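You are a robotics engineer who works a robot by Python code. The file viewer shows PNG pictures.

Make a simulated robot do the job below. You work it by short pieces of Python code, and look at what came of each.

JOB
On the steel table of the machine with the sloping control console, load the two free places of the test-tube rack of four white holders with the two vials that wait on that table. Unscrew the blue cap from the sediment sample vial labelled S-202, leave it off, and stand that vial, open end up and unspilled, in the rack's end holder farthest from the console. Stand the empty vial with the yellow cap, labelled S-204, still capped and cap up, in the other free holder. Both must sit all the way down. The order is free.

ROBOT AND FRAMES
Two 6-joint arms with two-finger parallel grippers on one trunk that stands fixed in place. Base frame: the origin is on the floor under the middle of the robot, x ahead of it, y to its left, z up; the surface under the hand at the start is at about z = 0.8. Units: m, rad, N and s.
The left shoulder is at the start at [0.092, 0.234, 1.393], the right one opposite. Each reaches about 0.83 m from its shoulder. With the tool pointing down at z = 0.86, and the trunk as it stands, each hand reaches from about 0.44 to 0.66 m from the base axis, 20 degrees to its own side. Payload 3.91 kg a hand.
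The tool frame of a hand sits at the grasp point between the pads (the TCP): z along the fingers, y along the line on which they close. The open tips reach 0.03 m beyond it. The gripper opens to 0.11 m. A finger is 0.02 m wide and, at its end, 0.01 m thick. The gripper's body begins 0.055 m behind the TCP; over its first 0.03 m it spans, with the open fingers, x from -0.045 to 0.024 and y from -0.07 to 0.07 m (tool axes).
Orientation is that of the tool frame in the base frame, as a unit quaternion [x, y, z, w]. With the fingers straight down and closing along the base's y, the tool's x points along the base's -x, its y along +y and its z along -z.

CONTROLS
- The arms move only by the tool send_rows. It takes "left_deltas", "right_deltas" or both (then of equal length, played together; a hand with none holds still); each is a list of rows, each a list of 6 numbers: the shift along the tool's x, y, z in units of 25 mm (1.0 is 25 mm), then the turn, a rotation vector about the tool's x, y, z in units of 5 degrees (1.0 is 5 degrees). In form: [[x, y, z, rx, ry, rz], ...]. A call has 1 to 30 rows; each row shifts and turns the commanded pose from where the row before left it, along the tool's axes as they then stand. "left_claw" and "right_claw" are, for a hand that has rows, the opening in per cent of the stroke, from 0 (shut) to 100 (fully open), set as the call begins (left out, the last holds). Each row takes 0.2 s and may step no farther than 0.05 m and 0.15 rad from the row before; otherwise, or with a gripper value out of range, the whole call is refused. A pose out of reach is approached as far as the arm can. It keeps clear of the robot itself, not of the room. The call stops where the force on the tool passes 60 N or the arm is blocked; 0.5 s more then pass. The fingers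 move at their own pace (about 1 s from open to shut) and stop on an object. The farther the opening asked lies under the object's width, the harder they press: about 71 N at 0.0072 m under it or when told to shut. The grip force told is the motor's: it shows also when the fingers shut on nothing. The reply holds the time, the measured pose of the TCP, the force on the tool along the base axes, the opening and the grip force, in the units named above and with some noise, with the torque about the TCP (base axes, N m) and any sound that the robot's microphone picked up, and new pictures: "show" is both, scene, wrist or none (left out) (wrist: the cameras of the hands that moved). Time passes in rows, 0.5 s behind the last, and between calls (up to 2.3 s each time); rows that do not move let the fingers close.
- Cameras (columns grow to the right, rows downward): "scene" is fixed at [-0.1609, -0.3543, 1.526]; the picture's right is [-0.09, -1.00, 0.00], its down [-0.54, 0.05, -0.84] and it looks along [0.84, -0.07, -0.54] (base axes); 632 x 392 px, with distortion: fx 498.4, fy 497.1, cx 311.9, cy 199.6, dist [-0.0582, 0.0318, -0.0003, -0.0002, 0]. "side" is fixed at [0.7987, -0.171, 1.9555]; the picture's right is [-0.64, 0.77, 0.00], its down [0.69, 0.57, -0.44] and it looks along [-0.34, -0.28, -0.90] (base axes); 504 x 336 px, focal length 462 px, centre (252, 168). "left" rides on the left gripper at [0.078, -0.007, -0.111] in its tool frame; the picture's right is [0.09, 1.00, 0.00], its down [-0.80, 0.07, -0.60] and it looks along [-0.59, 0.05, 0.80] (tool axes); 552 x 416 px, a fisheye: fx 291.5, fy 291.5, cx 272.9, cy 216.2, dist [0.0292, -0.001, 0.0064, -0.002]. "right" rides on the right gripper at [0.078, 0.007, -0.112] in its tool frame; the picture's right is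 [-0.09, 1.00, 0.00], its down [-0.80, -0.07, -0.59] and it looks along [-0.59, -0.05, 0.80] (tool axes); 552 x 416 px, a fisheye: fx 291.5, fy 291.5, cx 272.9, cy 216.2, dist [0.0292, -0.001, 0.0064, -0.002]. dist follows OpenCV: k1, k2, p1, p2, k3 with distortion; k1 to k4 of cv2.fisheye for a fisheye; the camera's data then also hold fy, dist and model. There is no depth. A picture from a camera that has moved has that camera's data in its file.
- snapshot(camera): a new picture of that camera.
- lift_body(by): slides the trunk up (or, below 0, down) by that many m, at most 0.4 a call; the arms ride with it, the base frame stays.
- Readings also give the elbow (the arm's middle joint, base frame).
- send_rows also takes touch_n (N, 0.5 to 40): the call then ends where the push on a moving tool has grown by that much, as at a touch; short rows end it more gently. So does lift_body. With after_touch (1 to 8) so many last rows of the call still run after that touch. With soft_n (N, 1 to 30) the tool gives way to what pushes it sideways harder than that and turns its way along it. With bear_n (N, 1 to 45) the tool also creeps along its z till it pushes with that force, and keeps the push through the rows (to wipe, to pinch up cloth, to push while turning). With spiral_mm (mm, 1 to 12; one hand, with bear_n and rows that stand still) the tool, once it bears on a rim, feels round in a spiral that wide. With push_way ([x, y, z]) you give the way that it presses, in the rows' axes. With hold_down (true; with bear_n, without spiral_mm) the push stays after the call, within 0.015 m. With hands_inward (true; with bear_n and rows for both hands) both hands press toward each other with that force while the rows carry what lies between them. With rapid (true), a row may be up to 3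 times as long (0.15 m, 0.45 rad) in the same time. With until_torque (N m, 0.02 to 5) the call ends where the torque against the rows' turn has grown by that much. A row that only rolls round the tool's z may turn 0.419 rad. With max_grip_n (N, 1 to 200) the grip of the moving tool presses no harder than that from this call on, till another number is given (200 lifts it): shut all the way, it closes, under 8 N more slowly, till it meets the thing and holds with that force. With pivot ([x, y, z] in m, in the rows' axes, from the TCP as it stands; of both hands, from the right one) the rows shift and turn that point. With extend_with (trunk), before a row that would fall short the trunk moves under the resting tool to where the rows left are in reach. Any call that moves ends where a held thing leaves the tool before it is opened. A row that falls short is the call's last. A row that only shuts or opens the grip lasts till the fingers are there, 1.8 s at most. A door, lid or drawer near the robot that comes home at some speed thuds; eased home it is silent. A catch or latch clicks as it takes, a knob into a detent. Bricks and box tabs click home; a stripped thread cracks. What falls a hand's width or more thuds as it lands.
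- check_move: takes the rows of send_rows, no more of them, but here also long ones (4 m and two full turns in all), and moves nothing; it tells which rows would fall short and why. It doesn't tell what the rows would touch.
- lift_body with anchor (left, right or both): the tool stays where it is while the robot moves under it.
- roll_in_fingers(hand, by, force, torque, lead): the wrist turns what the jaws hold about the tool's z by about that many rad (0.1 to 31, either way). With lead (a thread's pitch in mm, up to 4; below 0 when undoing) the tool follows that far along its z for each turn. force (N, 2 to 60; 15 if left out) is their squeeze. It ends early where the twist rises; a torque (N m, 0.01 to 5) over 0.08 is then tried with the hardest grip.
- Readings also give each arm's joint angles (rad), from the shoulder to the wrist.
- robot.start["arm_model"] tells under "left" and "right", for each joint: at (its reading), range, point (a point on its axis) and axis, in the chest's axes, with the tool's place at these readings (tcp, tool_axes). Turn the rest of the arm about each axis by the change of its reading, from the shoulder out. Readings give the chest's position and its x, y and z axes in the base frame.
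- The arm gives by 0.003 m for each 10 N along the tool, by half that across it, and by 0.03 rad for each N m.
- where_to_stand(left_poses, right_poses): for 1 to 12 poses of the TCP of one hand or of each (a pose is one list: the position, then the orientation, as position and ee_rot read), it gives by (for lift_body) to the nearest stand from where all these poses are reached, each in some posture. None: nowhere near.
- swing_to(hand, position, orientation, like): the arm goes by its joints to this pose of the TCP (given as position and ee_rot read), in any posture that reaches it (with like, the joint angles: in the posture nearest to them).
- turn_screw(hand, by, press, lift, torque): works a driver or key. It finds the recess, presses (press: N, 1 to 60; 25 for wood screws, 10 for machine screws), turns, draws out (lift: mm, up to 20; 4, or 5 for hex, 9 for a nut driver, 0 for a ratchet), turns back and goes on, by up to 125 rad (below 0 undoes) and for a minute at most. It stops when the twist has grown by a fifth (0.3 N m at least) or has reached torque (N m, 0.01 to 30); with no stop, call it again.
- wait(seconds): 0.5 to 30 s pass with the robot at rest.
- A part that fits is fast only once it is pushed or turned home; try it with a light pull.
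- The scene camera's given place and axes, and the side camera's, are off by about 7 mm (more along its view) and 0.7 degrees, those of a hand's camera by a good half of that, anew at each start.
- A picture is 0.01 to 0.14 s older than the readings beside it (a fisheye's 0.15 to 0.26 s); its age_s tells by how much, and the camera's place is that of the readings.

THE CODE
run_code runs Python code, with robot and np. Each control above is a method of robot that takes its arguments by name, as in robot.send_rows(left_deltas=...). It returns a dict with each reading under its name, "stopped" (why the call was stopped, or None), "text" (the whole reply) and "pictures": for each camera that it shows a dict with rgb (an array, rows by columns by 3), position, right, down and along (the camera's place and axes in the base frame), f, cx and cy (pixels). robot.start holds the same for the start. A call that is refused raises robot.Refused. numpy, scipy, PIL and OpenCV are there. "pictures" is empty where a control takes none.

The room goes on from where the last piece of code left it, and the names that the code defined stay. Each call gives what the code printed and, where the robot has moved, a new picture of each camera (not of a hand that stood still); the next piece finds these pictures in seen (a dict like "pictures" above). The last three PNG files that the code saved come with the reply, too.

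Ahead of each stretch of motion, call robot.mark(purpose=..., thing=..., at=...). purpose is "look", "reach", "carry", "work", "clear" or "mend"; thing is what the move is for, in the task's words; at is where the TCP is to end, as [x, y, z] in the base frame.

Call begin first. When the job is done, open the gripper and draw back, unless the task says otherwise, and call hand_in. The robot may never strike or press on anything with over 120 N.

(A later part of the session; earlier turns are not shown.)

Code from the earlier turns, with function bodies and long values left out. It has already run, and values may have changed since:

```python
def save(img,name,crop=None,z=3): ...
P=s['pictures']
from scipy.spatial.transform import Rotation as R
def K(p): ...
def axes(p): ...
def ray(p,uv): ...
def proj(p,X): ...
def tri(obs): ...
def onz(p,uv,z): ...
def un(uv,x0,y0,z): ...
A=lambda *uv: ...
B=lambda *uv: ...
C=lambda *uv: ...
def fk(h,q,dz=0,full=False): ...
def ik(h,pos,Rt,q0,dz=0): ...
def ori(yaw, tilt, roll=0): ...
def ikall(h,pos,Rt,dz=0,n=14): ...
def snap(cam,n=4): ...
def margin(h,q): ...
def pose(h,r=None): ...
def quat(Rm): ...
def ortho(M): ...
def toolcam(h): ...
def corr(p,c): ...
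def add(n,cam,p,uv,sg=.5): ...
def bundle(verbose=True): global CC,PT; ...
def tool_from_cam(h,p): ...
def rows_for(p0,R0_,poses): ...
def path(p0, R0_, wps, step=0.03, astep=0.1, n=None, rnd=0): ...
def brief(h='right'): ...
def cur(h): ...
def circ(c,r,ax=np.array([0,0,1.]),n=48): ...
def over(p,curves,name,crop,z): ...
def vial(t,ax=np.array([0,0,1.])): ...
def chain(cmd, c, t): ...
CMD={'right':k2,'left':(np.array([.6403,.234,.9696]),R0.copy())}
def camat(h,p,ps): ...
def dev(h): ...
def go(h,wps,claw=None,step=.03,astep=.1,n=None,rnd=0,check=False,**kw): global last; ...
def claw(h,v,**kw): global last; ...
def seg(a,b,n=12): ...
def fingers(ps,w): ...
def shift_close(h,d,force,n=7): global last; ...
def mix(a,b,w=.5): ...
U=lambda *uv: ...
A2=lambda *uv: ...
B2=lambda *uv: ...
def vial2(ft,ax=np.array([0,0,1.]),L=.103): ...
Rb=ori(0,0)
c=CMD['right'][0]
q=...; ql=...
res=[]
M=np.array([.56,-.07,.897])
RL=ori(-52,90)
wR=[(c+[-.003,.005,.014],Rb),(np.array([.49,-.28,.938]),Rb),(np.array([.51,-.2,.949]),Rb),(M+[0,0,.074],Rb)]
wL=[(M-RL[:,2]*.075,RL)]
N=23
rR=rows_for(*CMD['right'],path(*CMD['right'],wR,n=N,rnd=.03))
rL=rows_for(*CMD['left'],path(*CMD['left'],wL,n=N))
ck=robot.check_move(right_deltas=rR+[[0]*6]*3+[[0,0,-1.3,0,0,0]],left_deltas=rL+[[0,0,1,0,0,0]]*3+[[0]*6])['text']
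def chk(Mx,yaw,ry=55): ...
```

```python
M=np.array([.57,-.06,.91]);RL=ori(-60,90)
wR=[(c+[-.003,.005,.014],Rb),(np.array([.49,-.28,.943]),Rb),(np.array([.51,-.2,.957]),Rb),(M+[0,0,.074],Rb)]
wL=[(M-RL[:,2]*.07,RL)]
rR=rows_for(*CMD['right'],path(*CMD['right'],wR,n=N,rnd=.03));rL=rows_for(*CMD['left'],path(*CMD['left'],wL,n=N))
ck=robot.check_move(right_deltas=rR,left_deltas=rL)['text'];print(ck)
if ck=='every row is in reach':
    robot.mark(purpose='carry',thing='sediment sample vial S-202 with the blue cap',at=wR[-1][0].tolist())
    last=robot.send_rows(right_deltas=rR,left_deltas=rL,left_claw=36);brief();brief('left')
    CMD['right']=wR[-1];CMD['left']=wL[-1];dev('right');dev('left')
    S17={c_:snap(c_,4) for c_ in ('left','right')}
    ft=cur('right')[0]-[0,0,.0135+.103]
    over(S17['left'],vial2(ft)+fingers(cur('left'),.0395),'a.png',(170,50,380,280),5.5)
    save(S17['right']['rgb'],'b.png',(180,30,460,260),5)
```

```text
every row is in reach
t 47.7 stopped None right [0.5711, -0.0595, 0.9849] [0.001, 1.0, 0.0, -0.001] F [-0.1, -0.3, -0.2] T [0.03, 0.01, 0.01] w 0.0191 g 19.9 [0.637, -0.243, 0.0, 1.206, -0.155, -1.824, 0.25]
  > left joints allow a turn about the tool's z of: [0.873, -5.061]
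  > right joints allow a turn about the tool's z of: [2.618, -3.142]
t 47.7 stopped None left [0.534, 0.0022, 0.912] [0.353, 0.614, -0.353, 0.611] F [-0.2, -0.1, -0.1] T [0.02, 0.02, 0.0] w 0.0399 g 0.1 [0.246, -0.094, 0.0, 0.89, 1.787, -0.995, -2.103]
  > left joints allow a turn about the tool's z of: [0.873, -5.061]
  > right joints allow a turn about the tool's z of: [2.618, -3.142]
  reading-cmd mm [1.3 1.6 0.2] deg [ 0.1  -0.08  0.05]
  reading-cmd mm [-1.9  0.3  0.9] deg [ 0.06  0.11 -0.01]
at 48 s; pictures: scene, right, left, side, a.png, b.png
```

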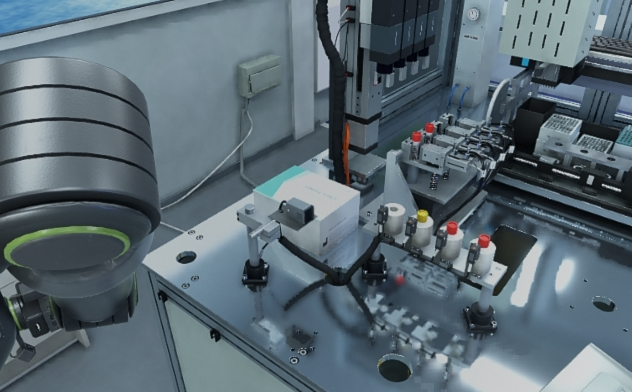

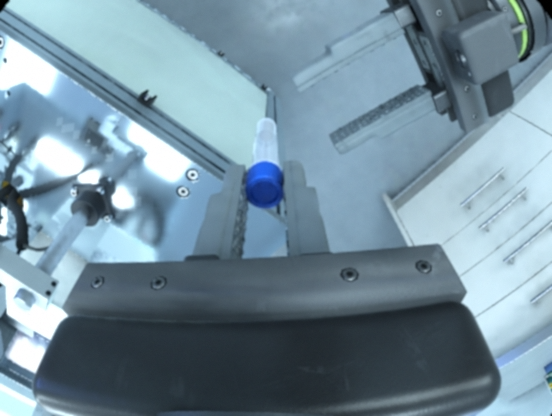

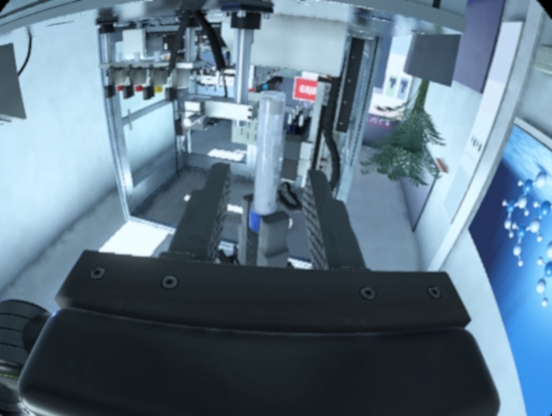

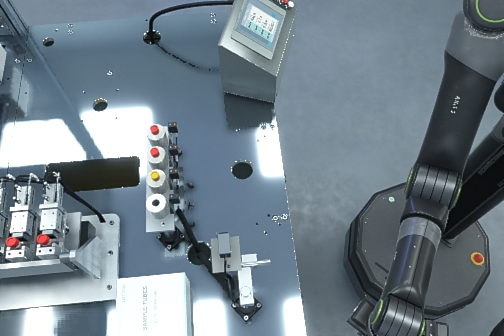

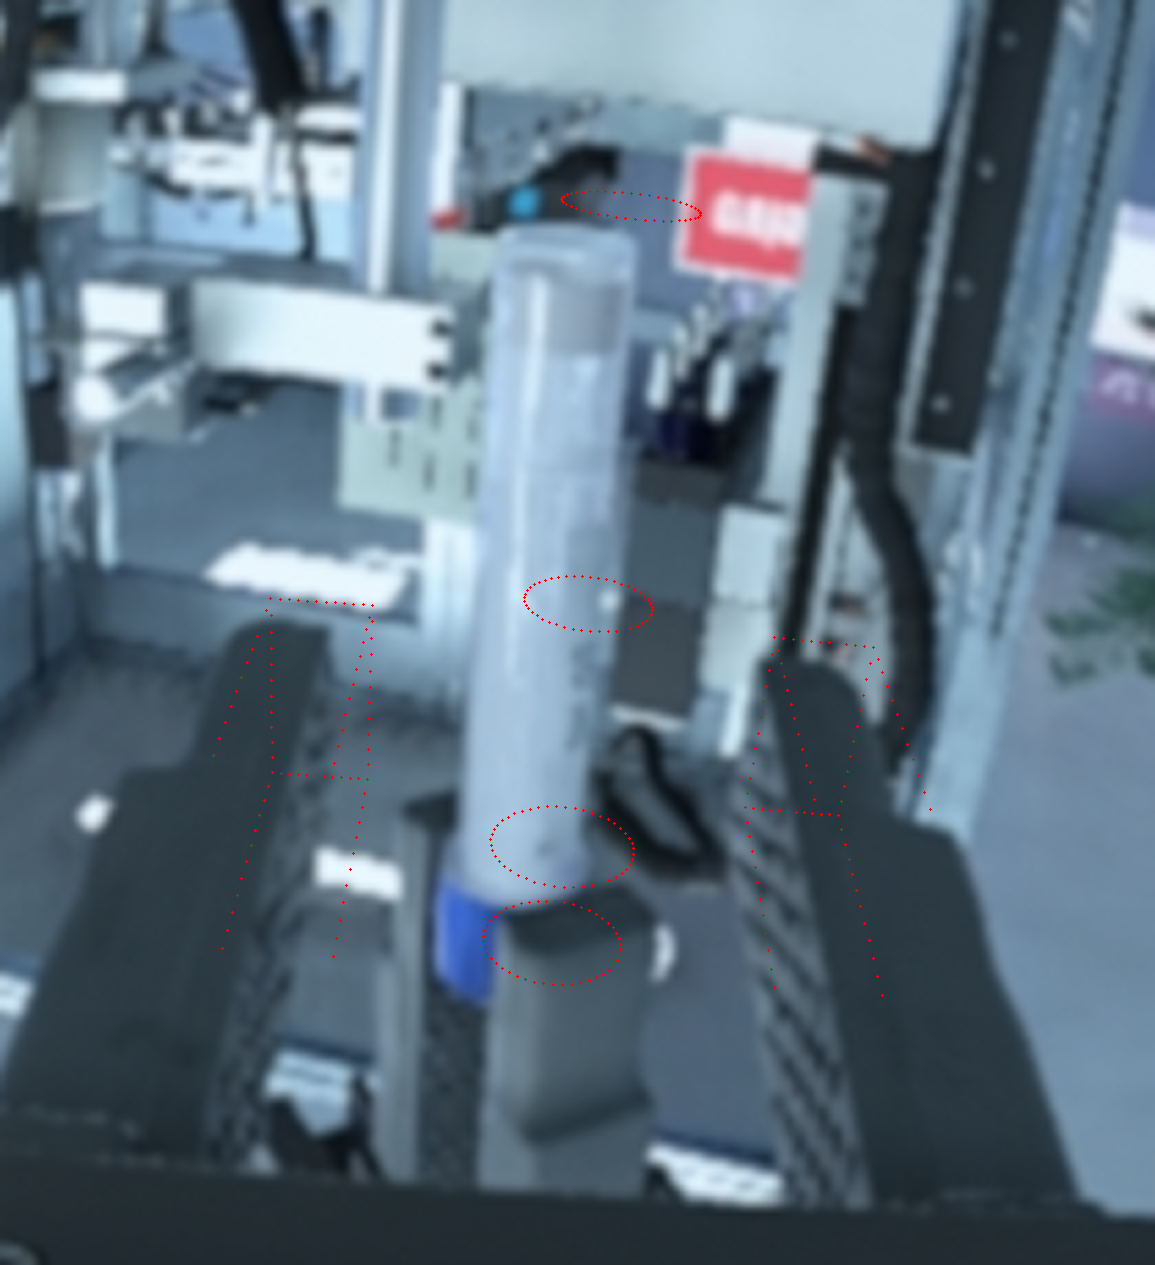

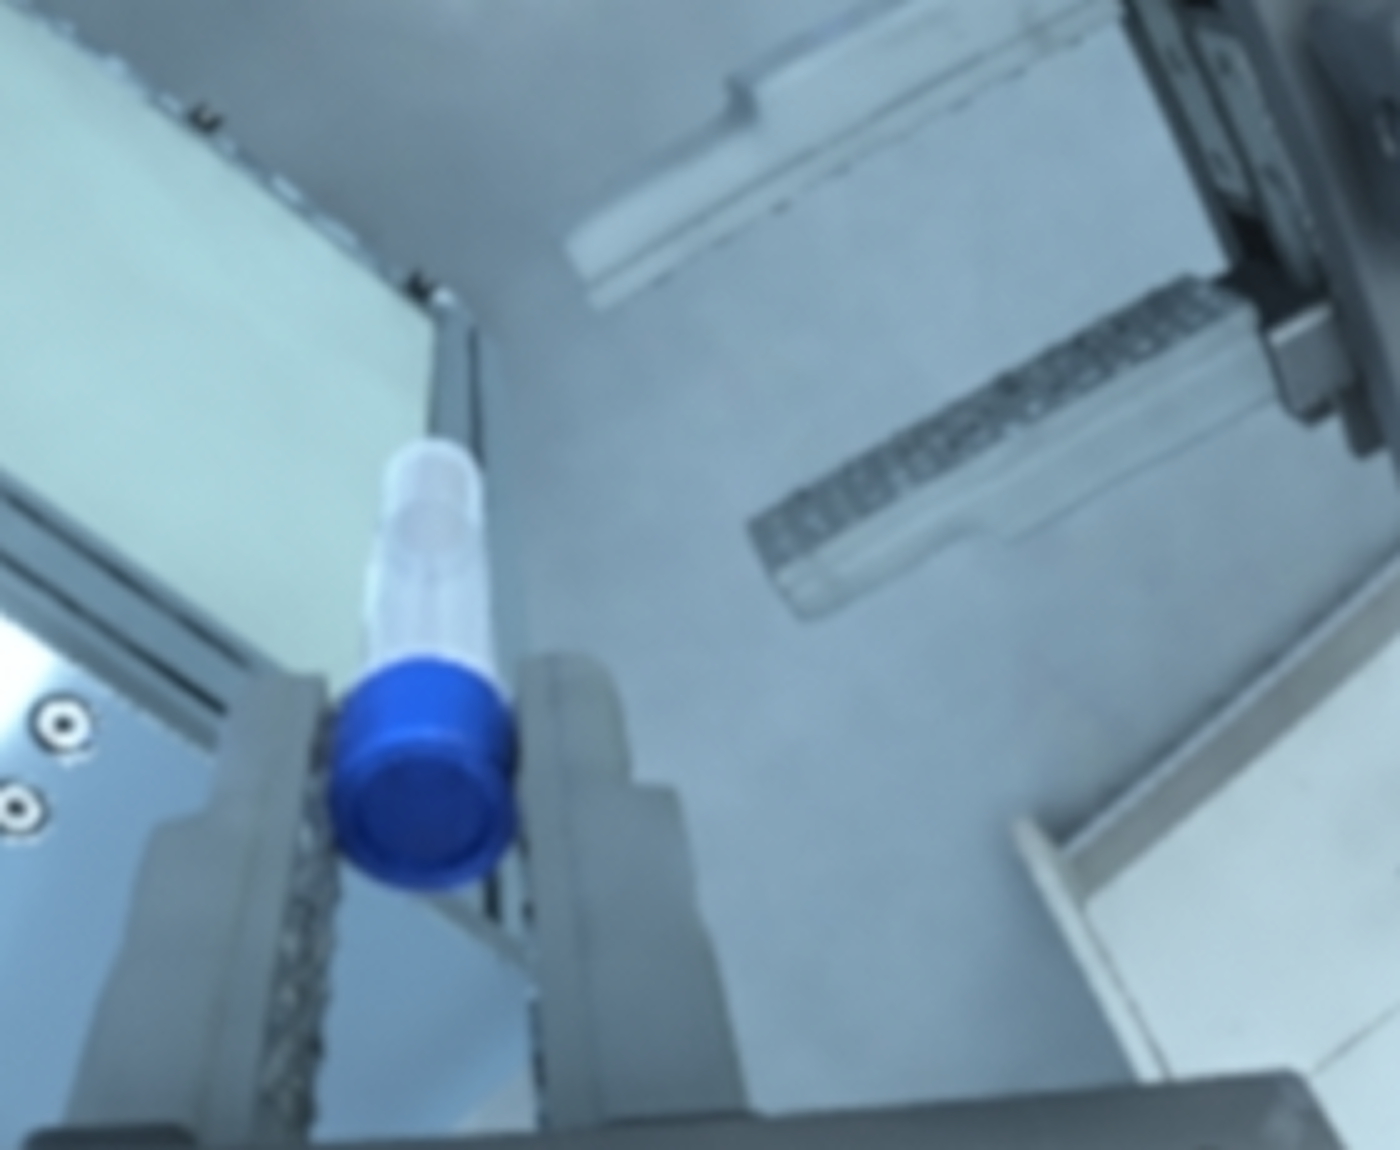

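```python
robot.mark(purpose='reach',thing='body of the sediment sample vial S-202',at=M.tolist())
go('left',[(M-RL[:,2]*.001+RL[:,1]*.0005,RL)],step=.016)
S18={c_:snap(c_,4) for c_ in ('left','right')}
save(S18['left']['rgb'],'a.png',(170,70,380,300),5.5)
kR=(CMD['right'][0]+[.0008,.0005,.001],Rb);kL=(CMD['left'][0]+[-.001,.0005,.001],RL)
over(corr(camat('right',S18['right'],kR),CC['right']),fingers(kL,.04),'b.png',(190,60,400,230),6.5)
save(P['left']['rgb'],'c.png',(80,140,460,310),4)
```

```text
t 49.8 stopped None left [0.5695, -0.061, 0.9099] [0.354, 0.613, -0.354, 0.611] F [-0.3, 0.4, 0.2] T [-0.02, -0.01, -0.01] w 0.0399 g 0.1 [0.452, -0.164, 0.0, 0.557, 1.913, -0.934, -2.306]
  > left joints allow a turn about the tool's z of: [0.698, -5.236]
  reading-cmd mm [-0.1 -0.  -0.1] deg [-0.04  0.   -0.03]
at 50 s; pictures: scene, left, side, a.png, b.png, c.png
```

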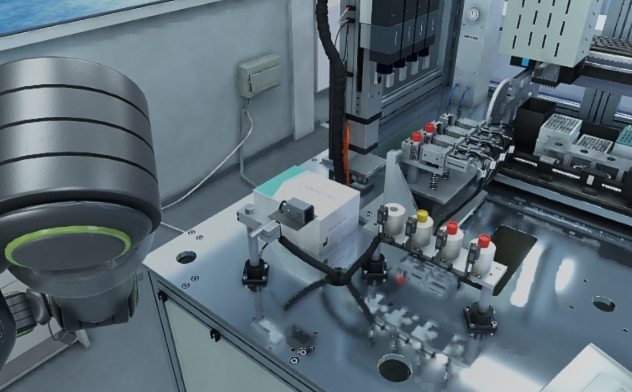

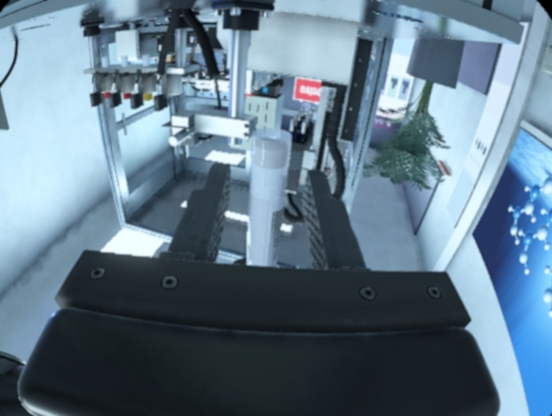

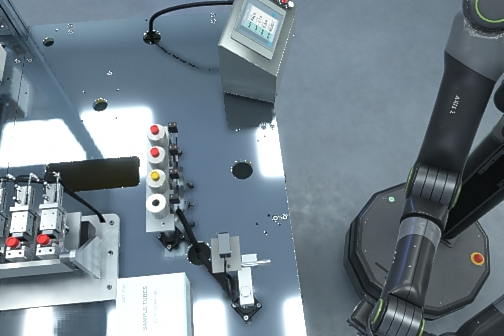

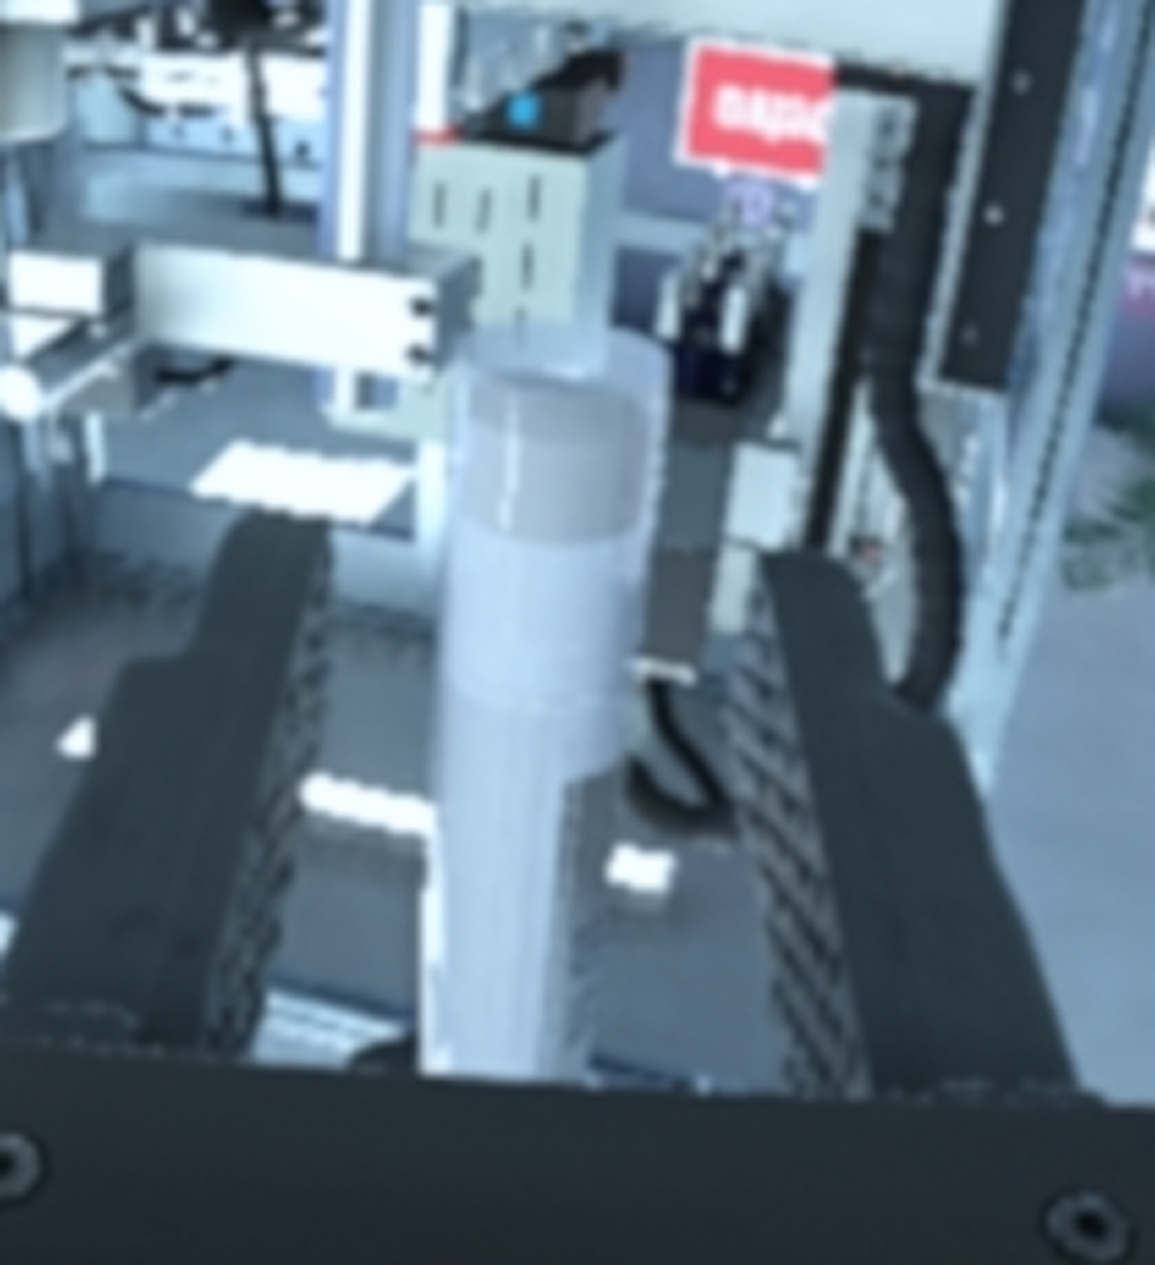

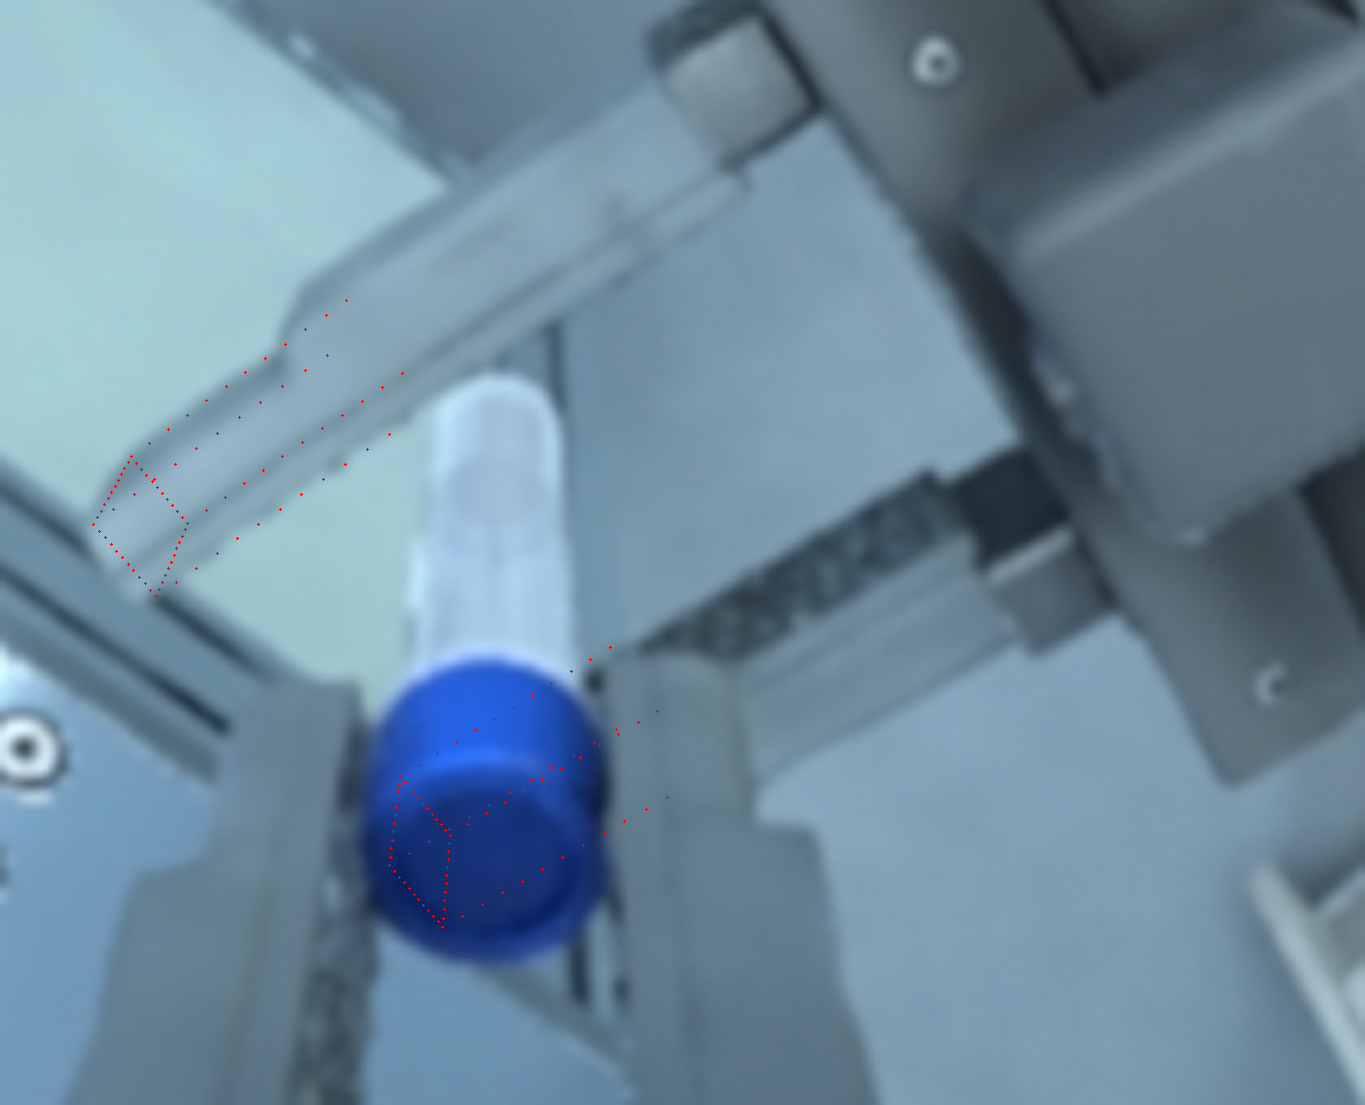

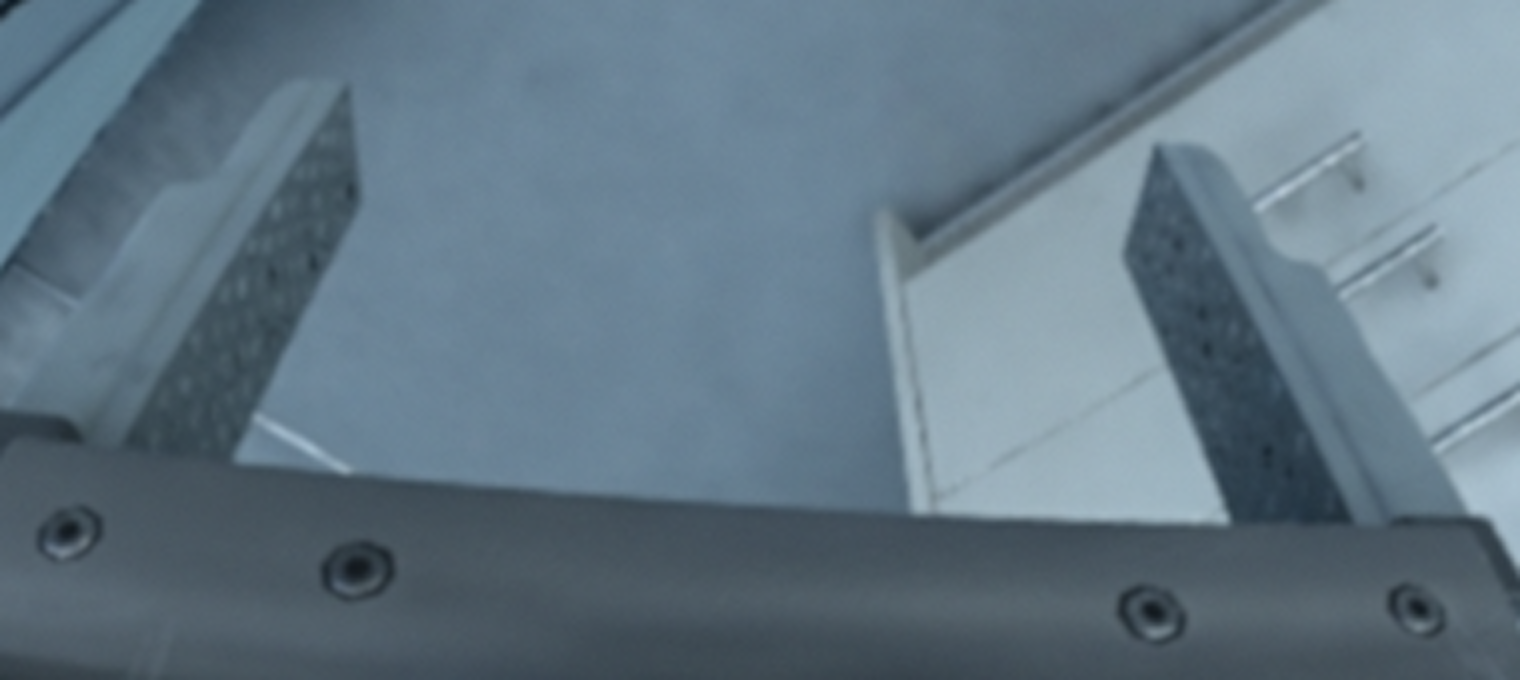

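```python
claw('left',0,max_grip_n=45);brief('right')
S19={c_:snap(c_,3) for c_ in ('left','right')}
save(np.hstack([S18['left']['rgb'][110:280,215:320],S19['left']['rgb'][110:280,215:320]]),'a.png',None,6)
save(np.hstack([S18['right']['rgb'][80:230,215:320],S19['right']['rgb'][80:230,215:320]]),'b.png',None,6)
```

```text
t 51.6 stopped None left [0.5693, -0.0602, 0.9093] [0.352, 0.614, -0.354, 0.611] F [-0.7, -0.3, 0.0] T [-0.03, 0.03, 0.0] w 0.0147 g 42.1 [0.447, -0.166, 0.0, 0.567, 1.908, -0.932, -2.297]
  > left joints allow a turn about the tool's z of: [0.698, -5.236]
  reading-cmd mm [-0.5 -0.2  1.1] deg [-0.06  0.08  0.18]
t 51.6 stopped None right [0.5713, -0.06, 0.9848] [0.001, 1.0, 0.001, 0.0] F [1.1, -1.3, -1.7] T [-0.04, -0.09, -0.01] w 0.0191 g 20.0 [0.635, -0.241, 0.0, 1.208, -0.155, -1.822, 0.25]
  > left joints allow a turn about the tool's z of: [0.698, -5.236]
at 52 s; pictures: scene, left, side, a.png, b.png
```

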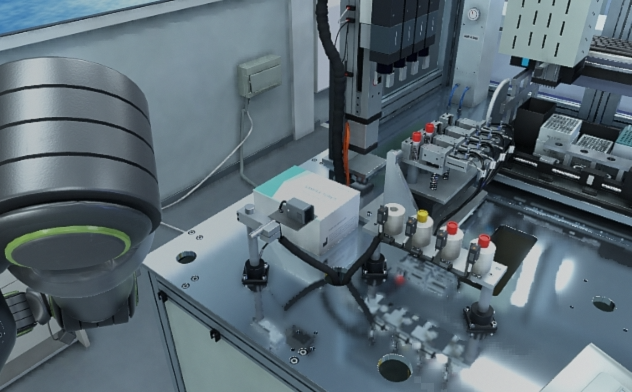

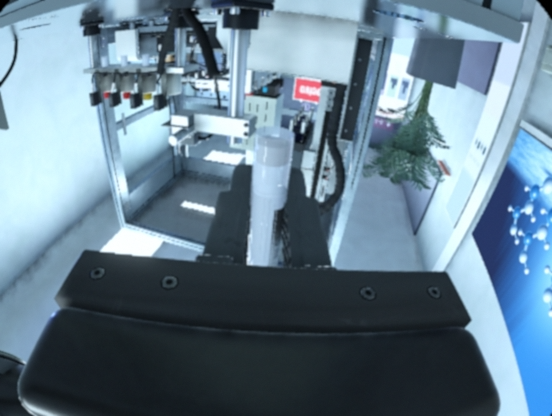

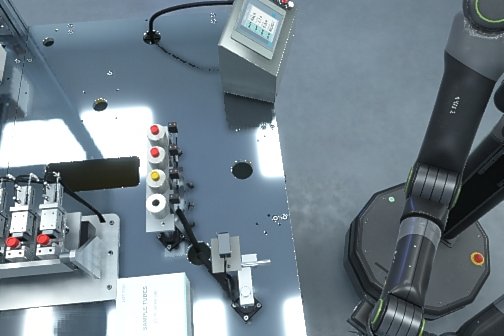

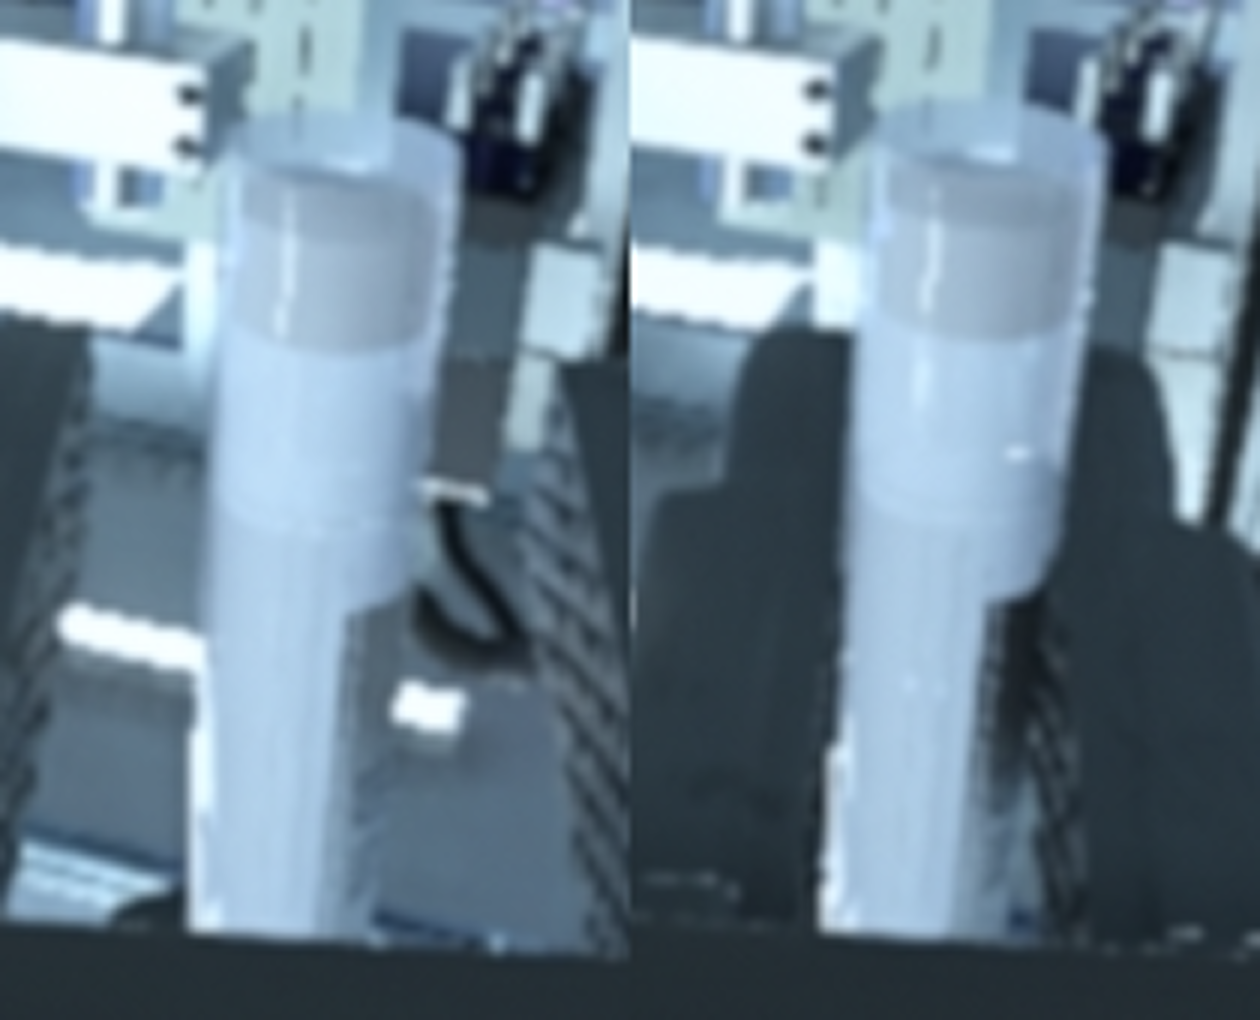

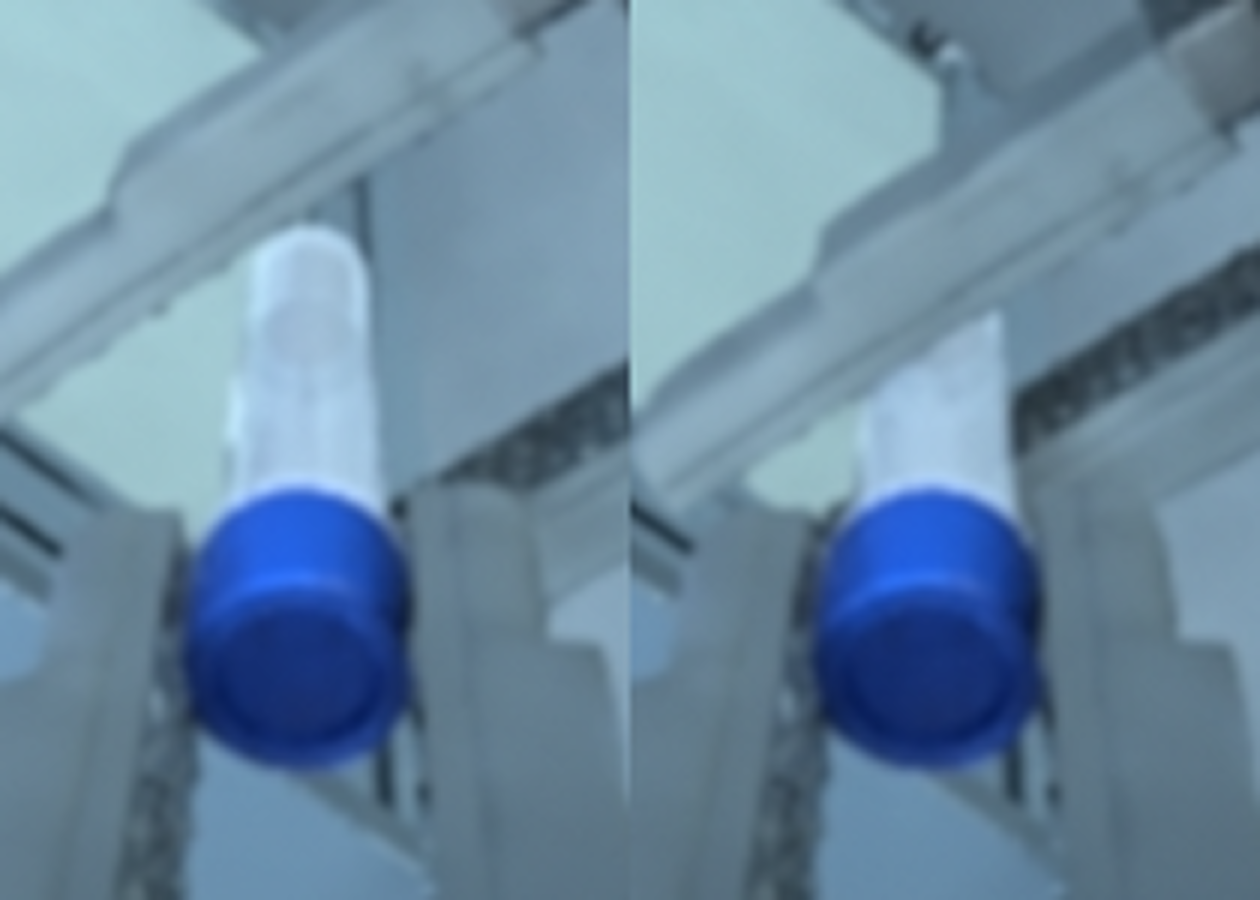

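```python
robot.mark(purpose='work',thing='blue cap of vial S-202',at=(M+[0,0,.08]).tolist())
def twist(ang,n,pitch=.003,**kw):
    global last
    dz=ang/(2*np.pi)*pitch
    last=robot.send_rows(right_deltas=[[0,0,dz/n/.025,0,0,np.degrees(ang/n)/5]]*n,**kw);brief();brief('left')
    p0,r0=CMD['right'];CMD['right']=(p0+r0[:,2]*dz,r0@R.from_rotvec([0,0,ang]).as_matrix());dev('right')
twist(-.7,5,until_torque=.7)
S20={c_:snap(c_,3) for c_ in ('left','right')}
save(np.hstack([S19['left']['rgb'][110:280,215:320],S20['left']['rgb'][110:280,215:320]]),'a.png',None,6)
save(np.hstack([S19['right']['rgb'][80:230,215:320],S20['right']['rgb'][80:230,215:320]]),'b.png',None,6)
```

```text
t 53.8 stopped None right [0.5708, -0.059, 0.9834] [-0.339, 0.941, -0.001, -0.002] F [0.5, 0.1, -1.9] T [-0.02, 0.01, -0.13] w 0.0194 g 20.9 [0.641, -0.241, 0.0, 1.203, -0.157, -1.824, -0.442]
  > right joints allow a turn about the tool's z of: [3.316, -2.443]
t 53.8 stopped None left [0.5702, -0.0602, 0.91] [0.352, 0.614, -0.352, 0.613] F [0.2, -1.1, 2.1] T [0.06, -0.01, 0.17] w 0.0147 g 42.4 [0.447, -0.166, 0.0, 0.571, 1.909, -0.925, -2.299]
  > right joints allow a turn about the tool's z of: [3.316, -2.443]
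  reading-cmd mm [ 0.8 -0.2  1.1] deg [-0.01  0.13 -0.34]
at 54 s; pictures: scene, right, left, side, a.png, b.png
```

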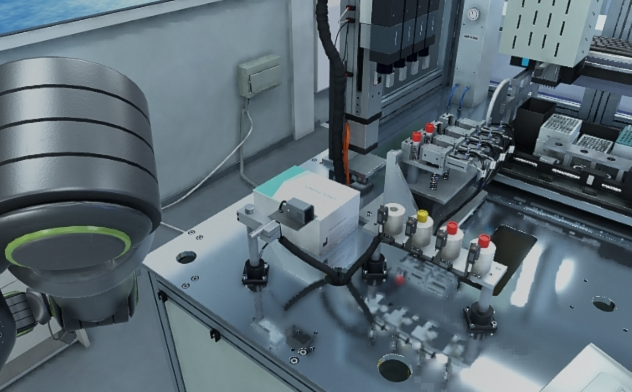

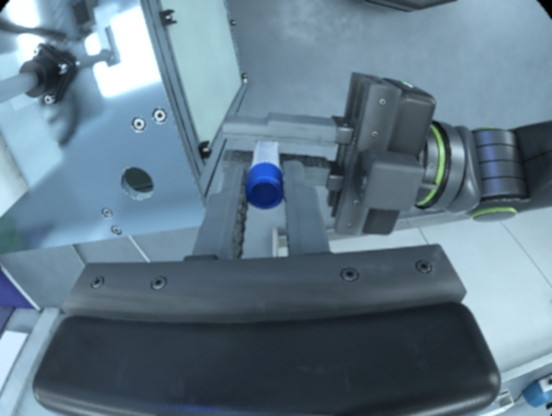

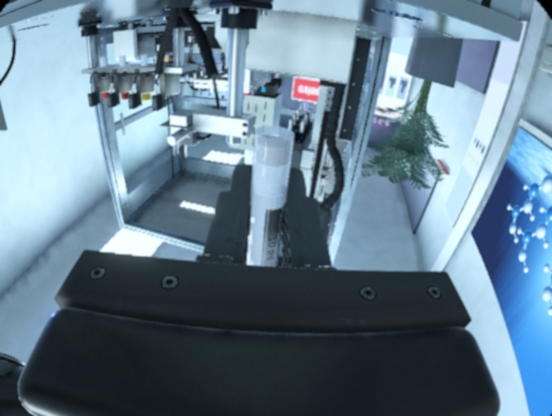

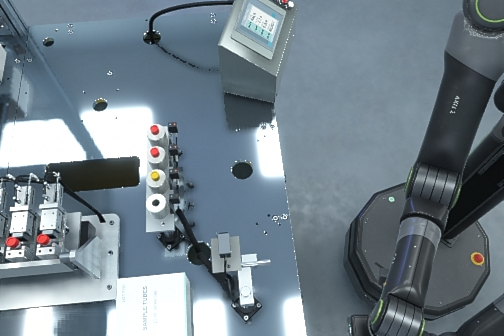

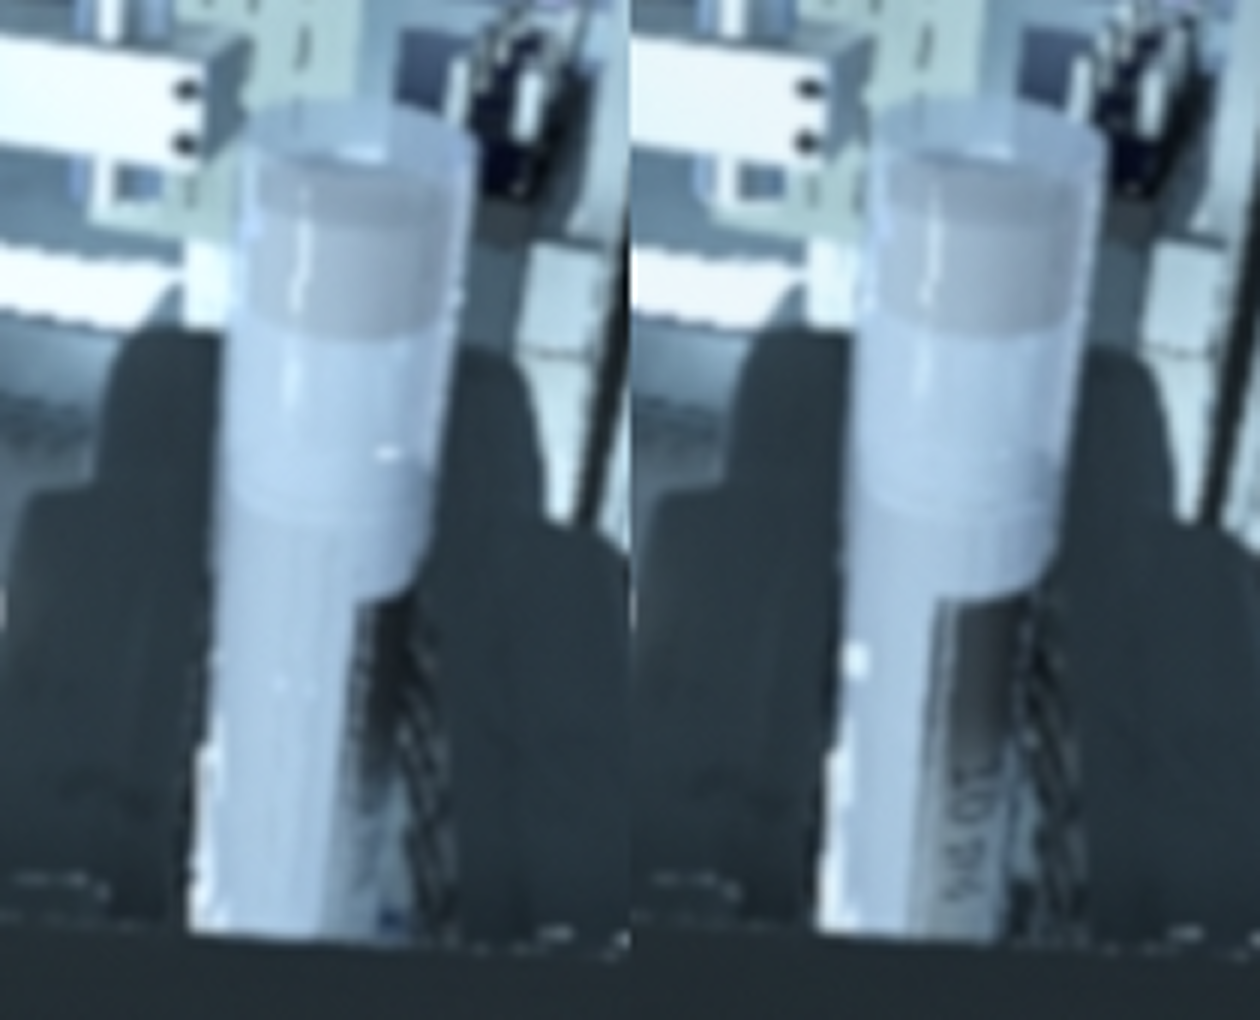

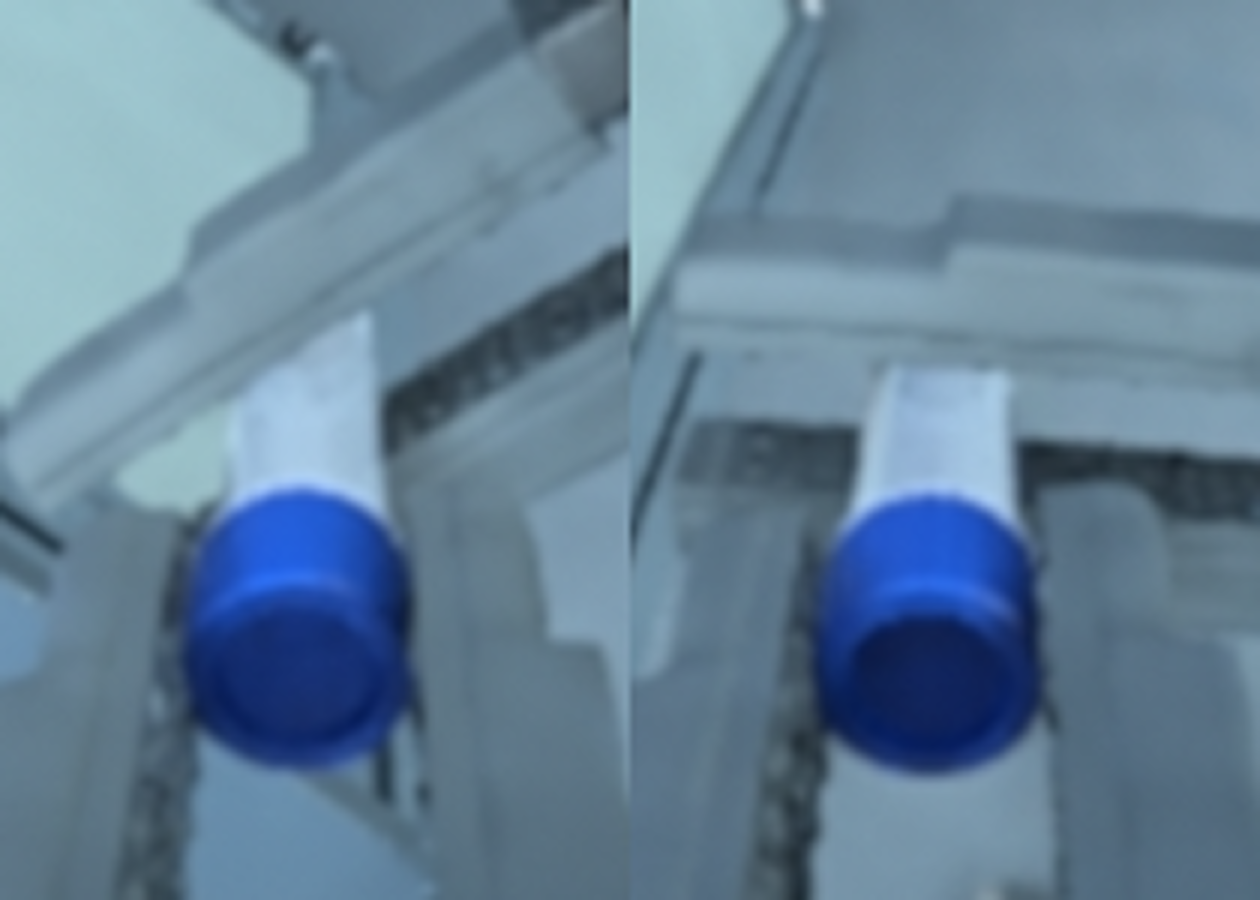

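```python
claw('left',0,max_grip_n=200)
claw('right',0,max_grip_n=40)
S21={c_:snap(c_,3) for c_ in ('left','right')}
twist(-.7,5,until_torque=.9)
S22={c_:snap(c_,3) for c_ in ('left','right')}
save(np.hstack([S['left']['rgb'][110:280,230:310] for S in (S20,S21,S22)]),'a.png',None,6)
save(np.hstack([S['right']['rgb'][80:230,225:305] for S in (S20,S21,S22)]),'b.png',None,6)
```

```text
t 54.3 stopped None left [0.5705, -0.0601, 0.9104] [0.352, 0.615, -0.352, 0.612] F [0.3, -1.7, 2.2] T [0.06, -0.01, 0.21] w 0.0142 g 71.4 [0.449, -0.166, 0.0, 0.571, 1.904, -0.927, -2.293]
  > left joints allow a turn about the tool's z of: [0.698, -5.236]
  reading-cmd mm [0.6 0.2 0.9] deg [0.15 0.08 0.14]
t 54.9 stopped None right [0.5717, -0.0602, 0.9838] [-0.34, 0.94, 0.0, -0.002] F [-0.1, 1.6, -0.6] T [0.07, 0.02, -0.22] w 0.0192 g 40.9 [0.642, -0.239, 0.0, 1.201, -0.152, -1.826, -0.443]
  > right joints allow a turn about the tool's z of: [3.316, -2.443]
  reading-cmd mm [ 1.1 -1.3 -0.2] deg [-0.04  0.18 -0.44]
t 56.5 stopped None right [0.5722, -0.062, 0.9836] [-0.639, 0.769, -0.001, -0.004] F [-0.2, 0.5, -4.3] T [-0.06, -0.03, -0.41] w 0.0185 g 37.7 [0.641, -0.239, 0.0, 1.203, -0.159, -1.827, -1.138]
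  > right joints allow a turn about the tool's z of: [4.014, -1.745]
t 56.5 stopped None left [0.5706, -0.0602, 0.9103] [0.349, 0.616, -0.349, 0.614] F [0.1, -0.5, 2.7] T [0.06, 0.02, 0.43] w 0.0142 g 70.6 [0.44, -0.169, 0.0, 0.581, 1.908, -0.918, -2.297]
  > right joints allow a turn about the tool's z of: [4.014, -1.745]
  reading-cmd mm [-0.4 -1.5  0.1] deg [-0.25  0.11 -0.69]
at 56 s; pictures: scene, right, left, side, a.png, b.png
```

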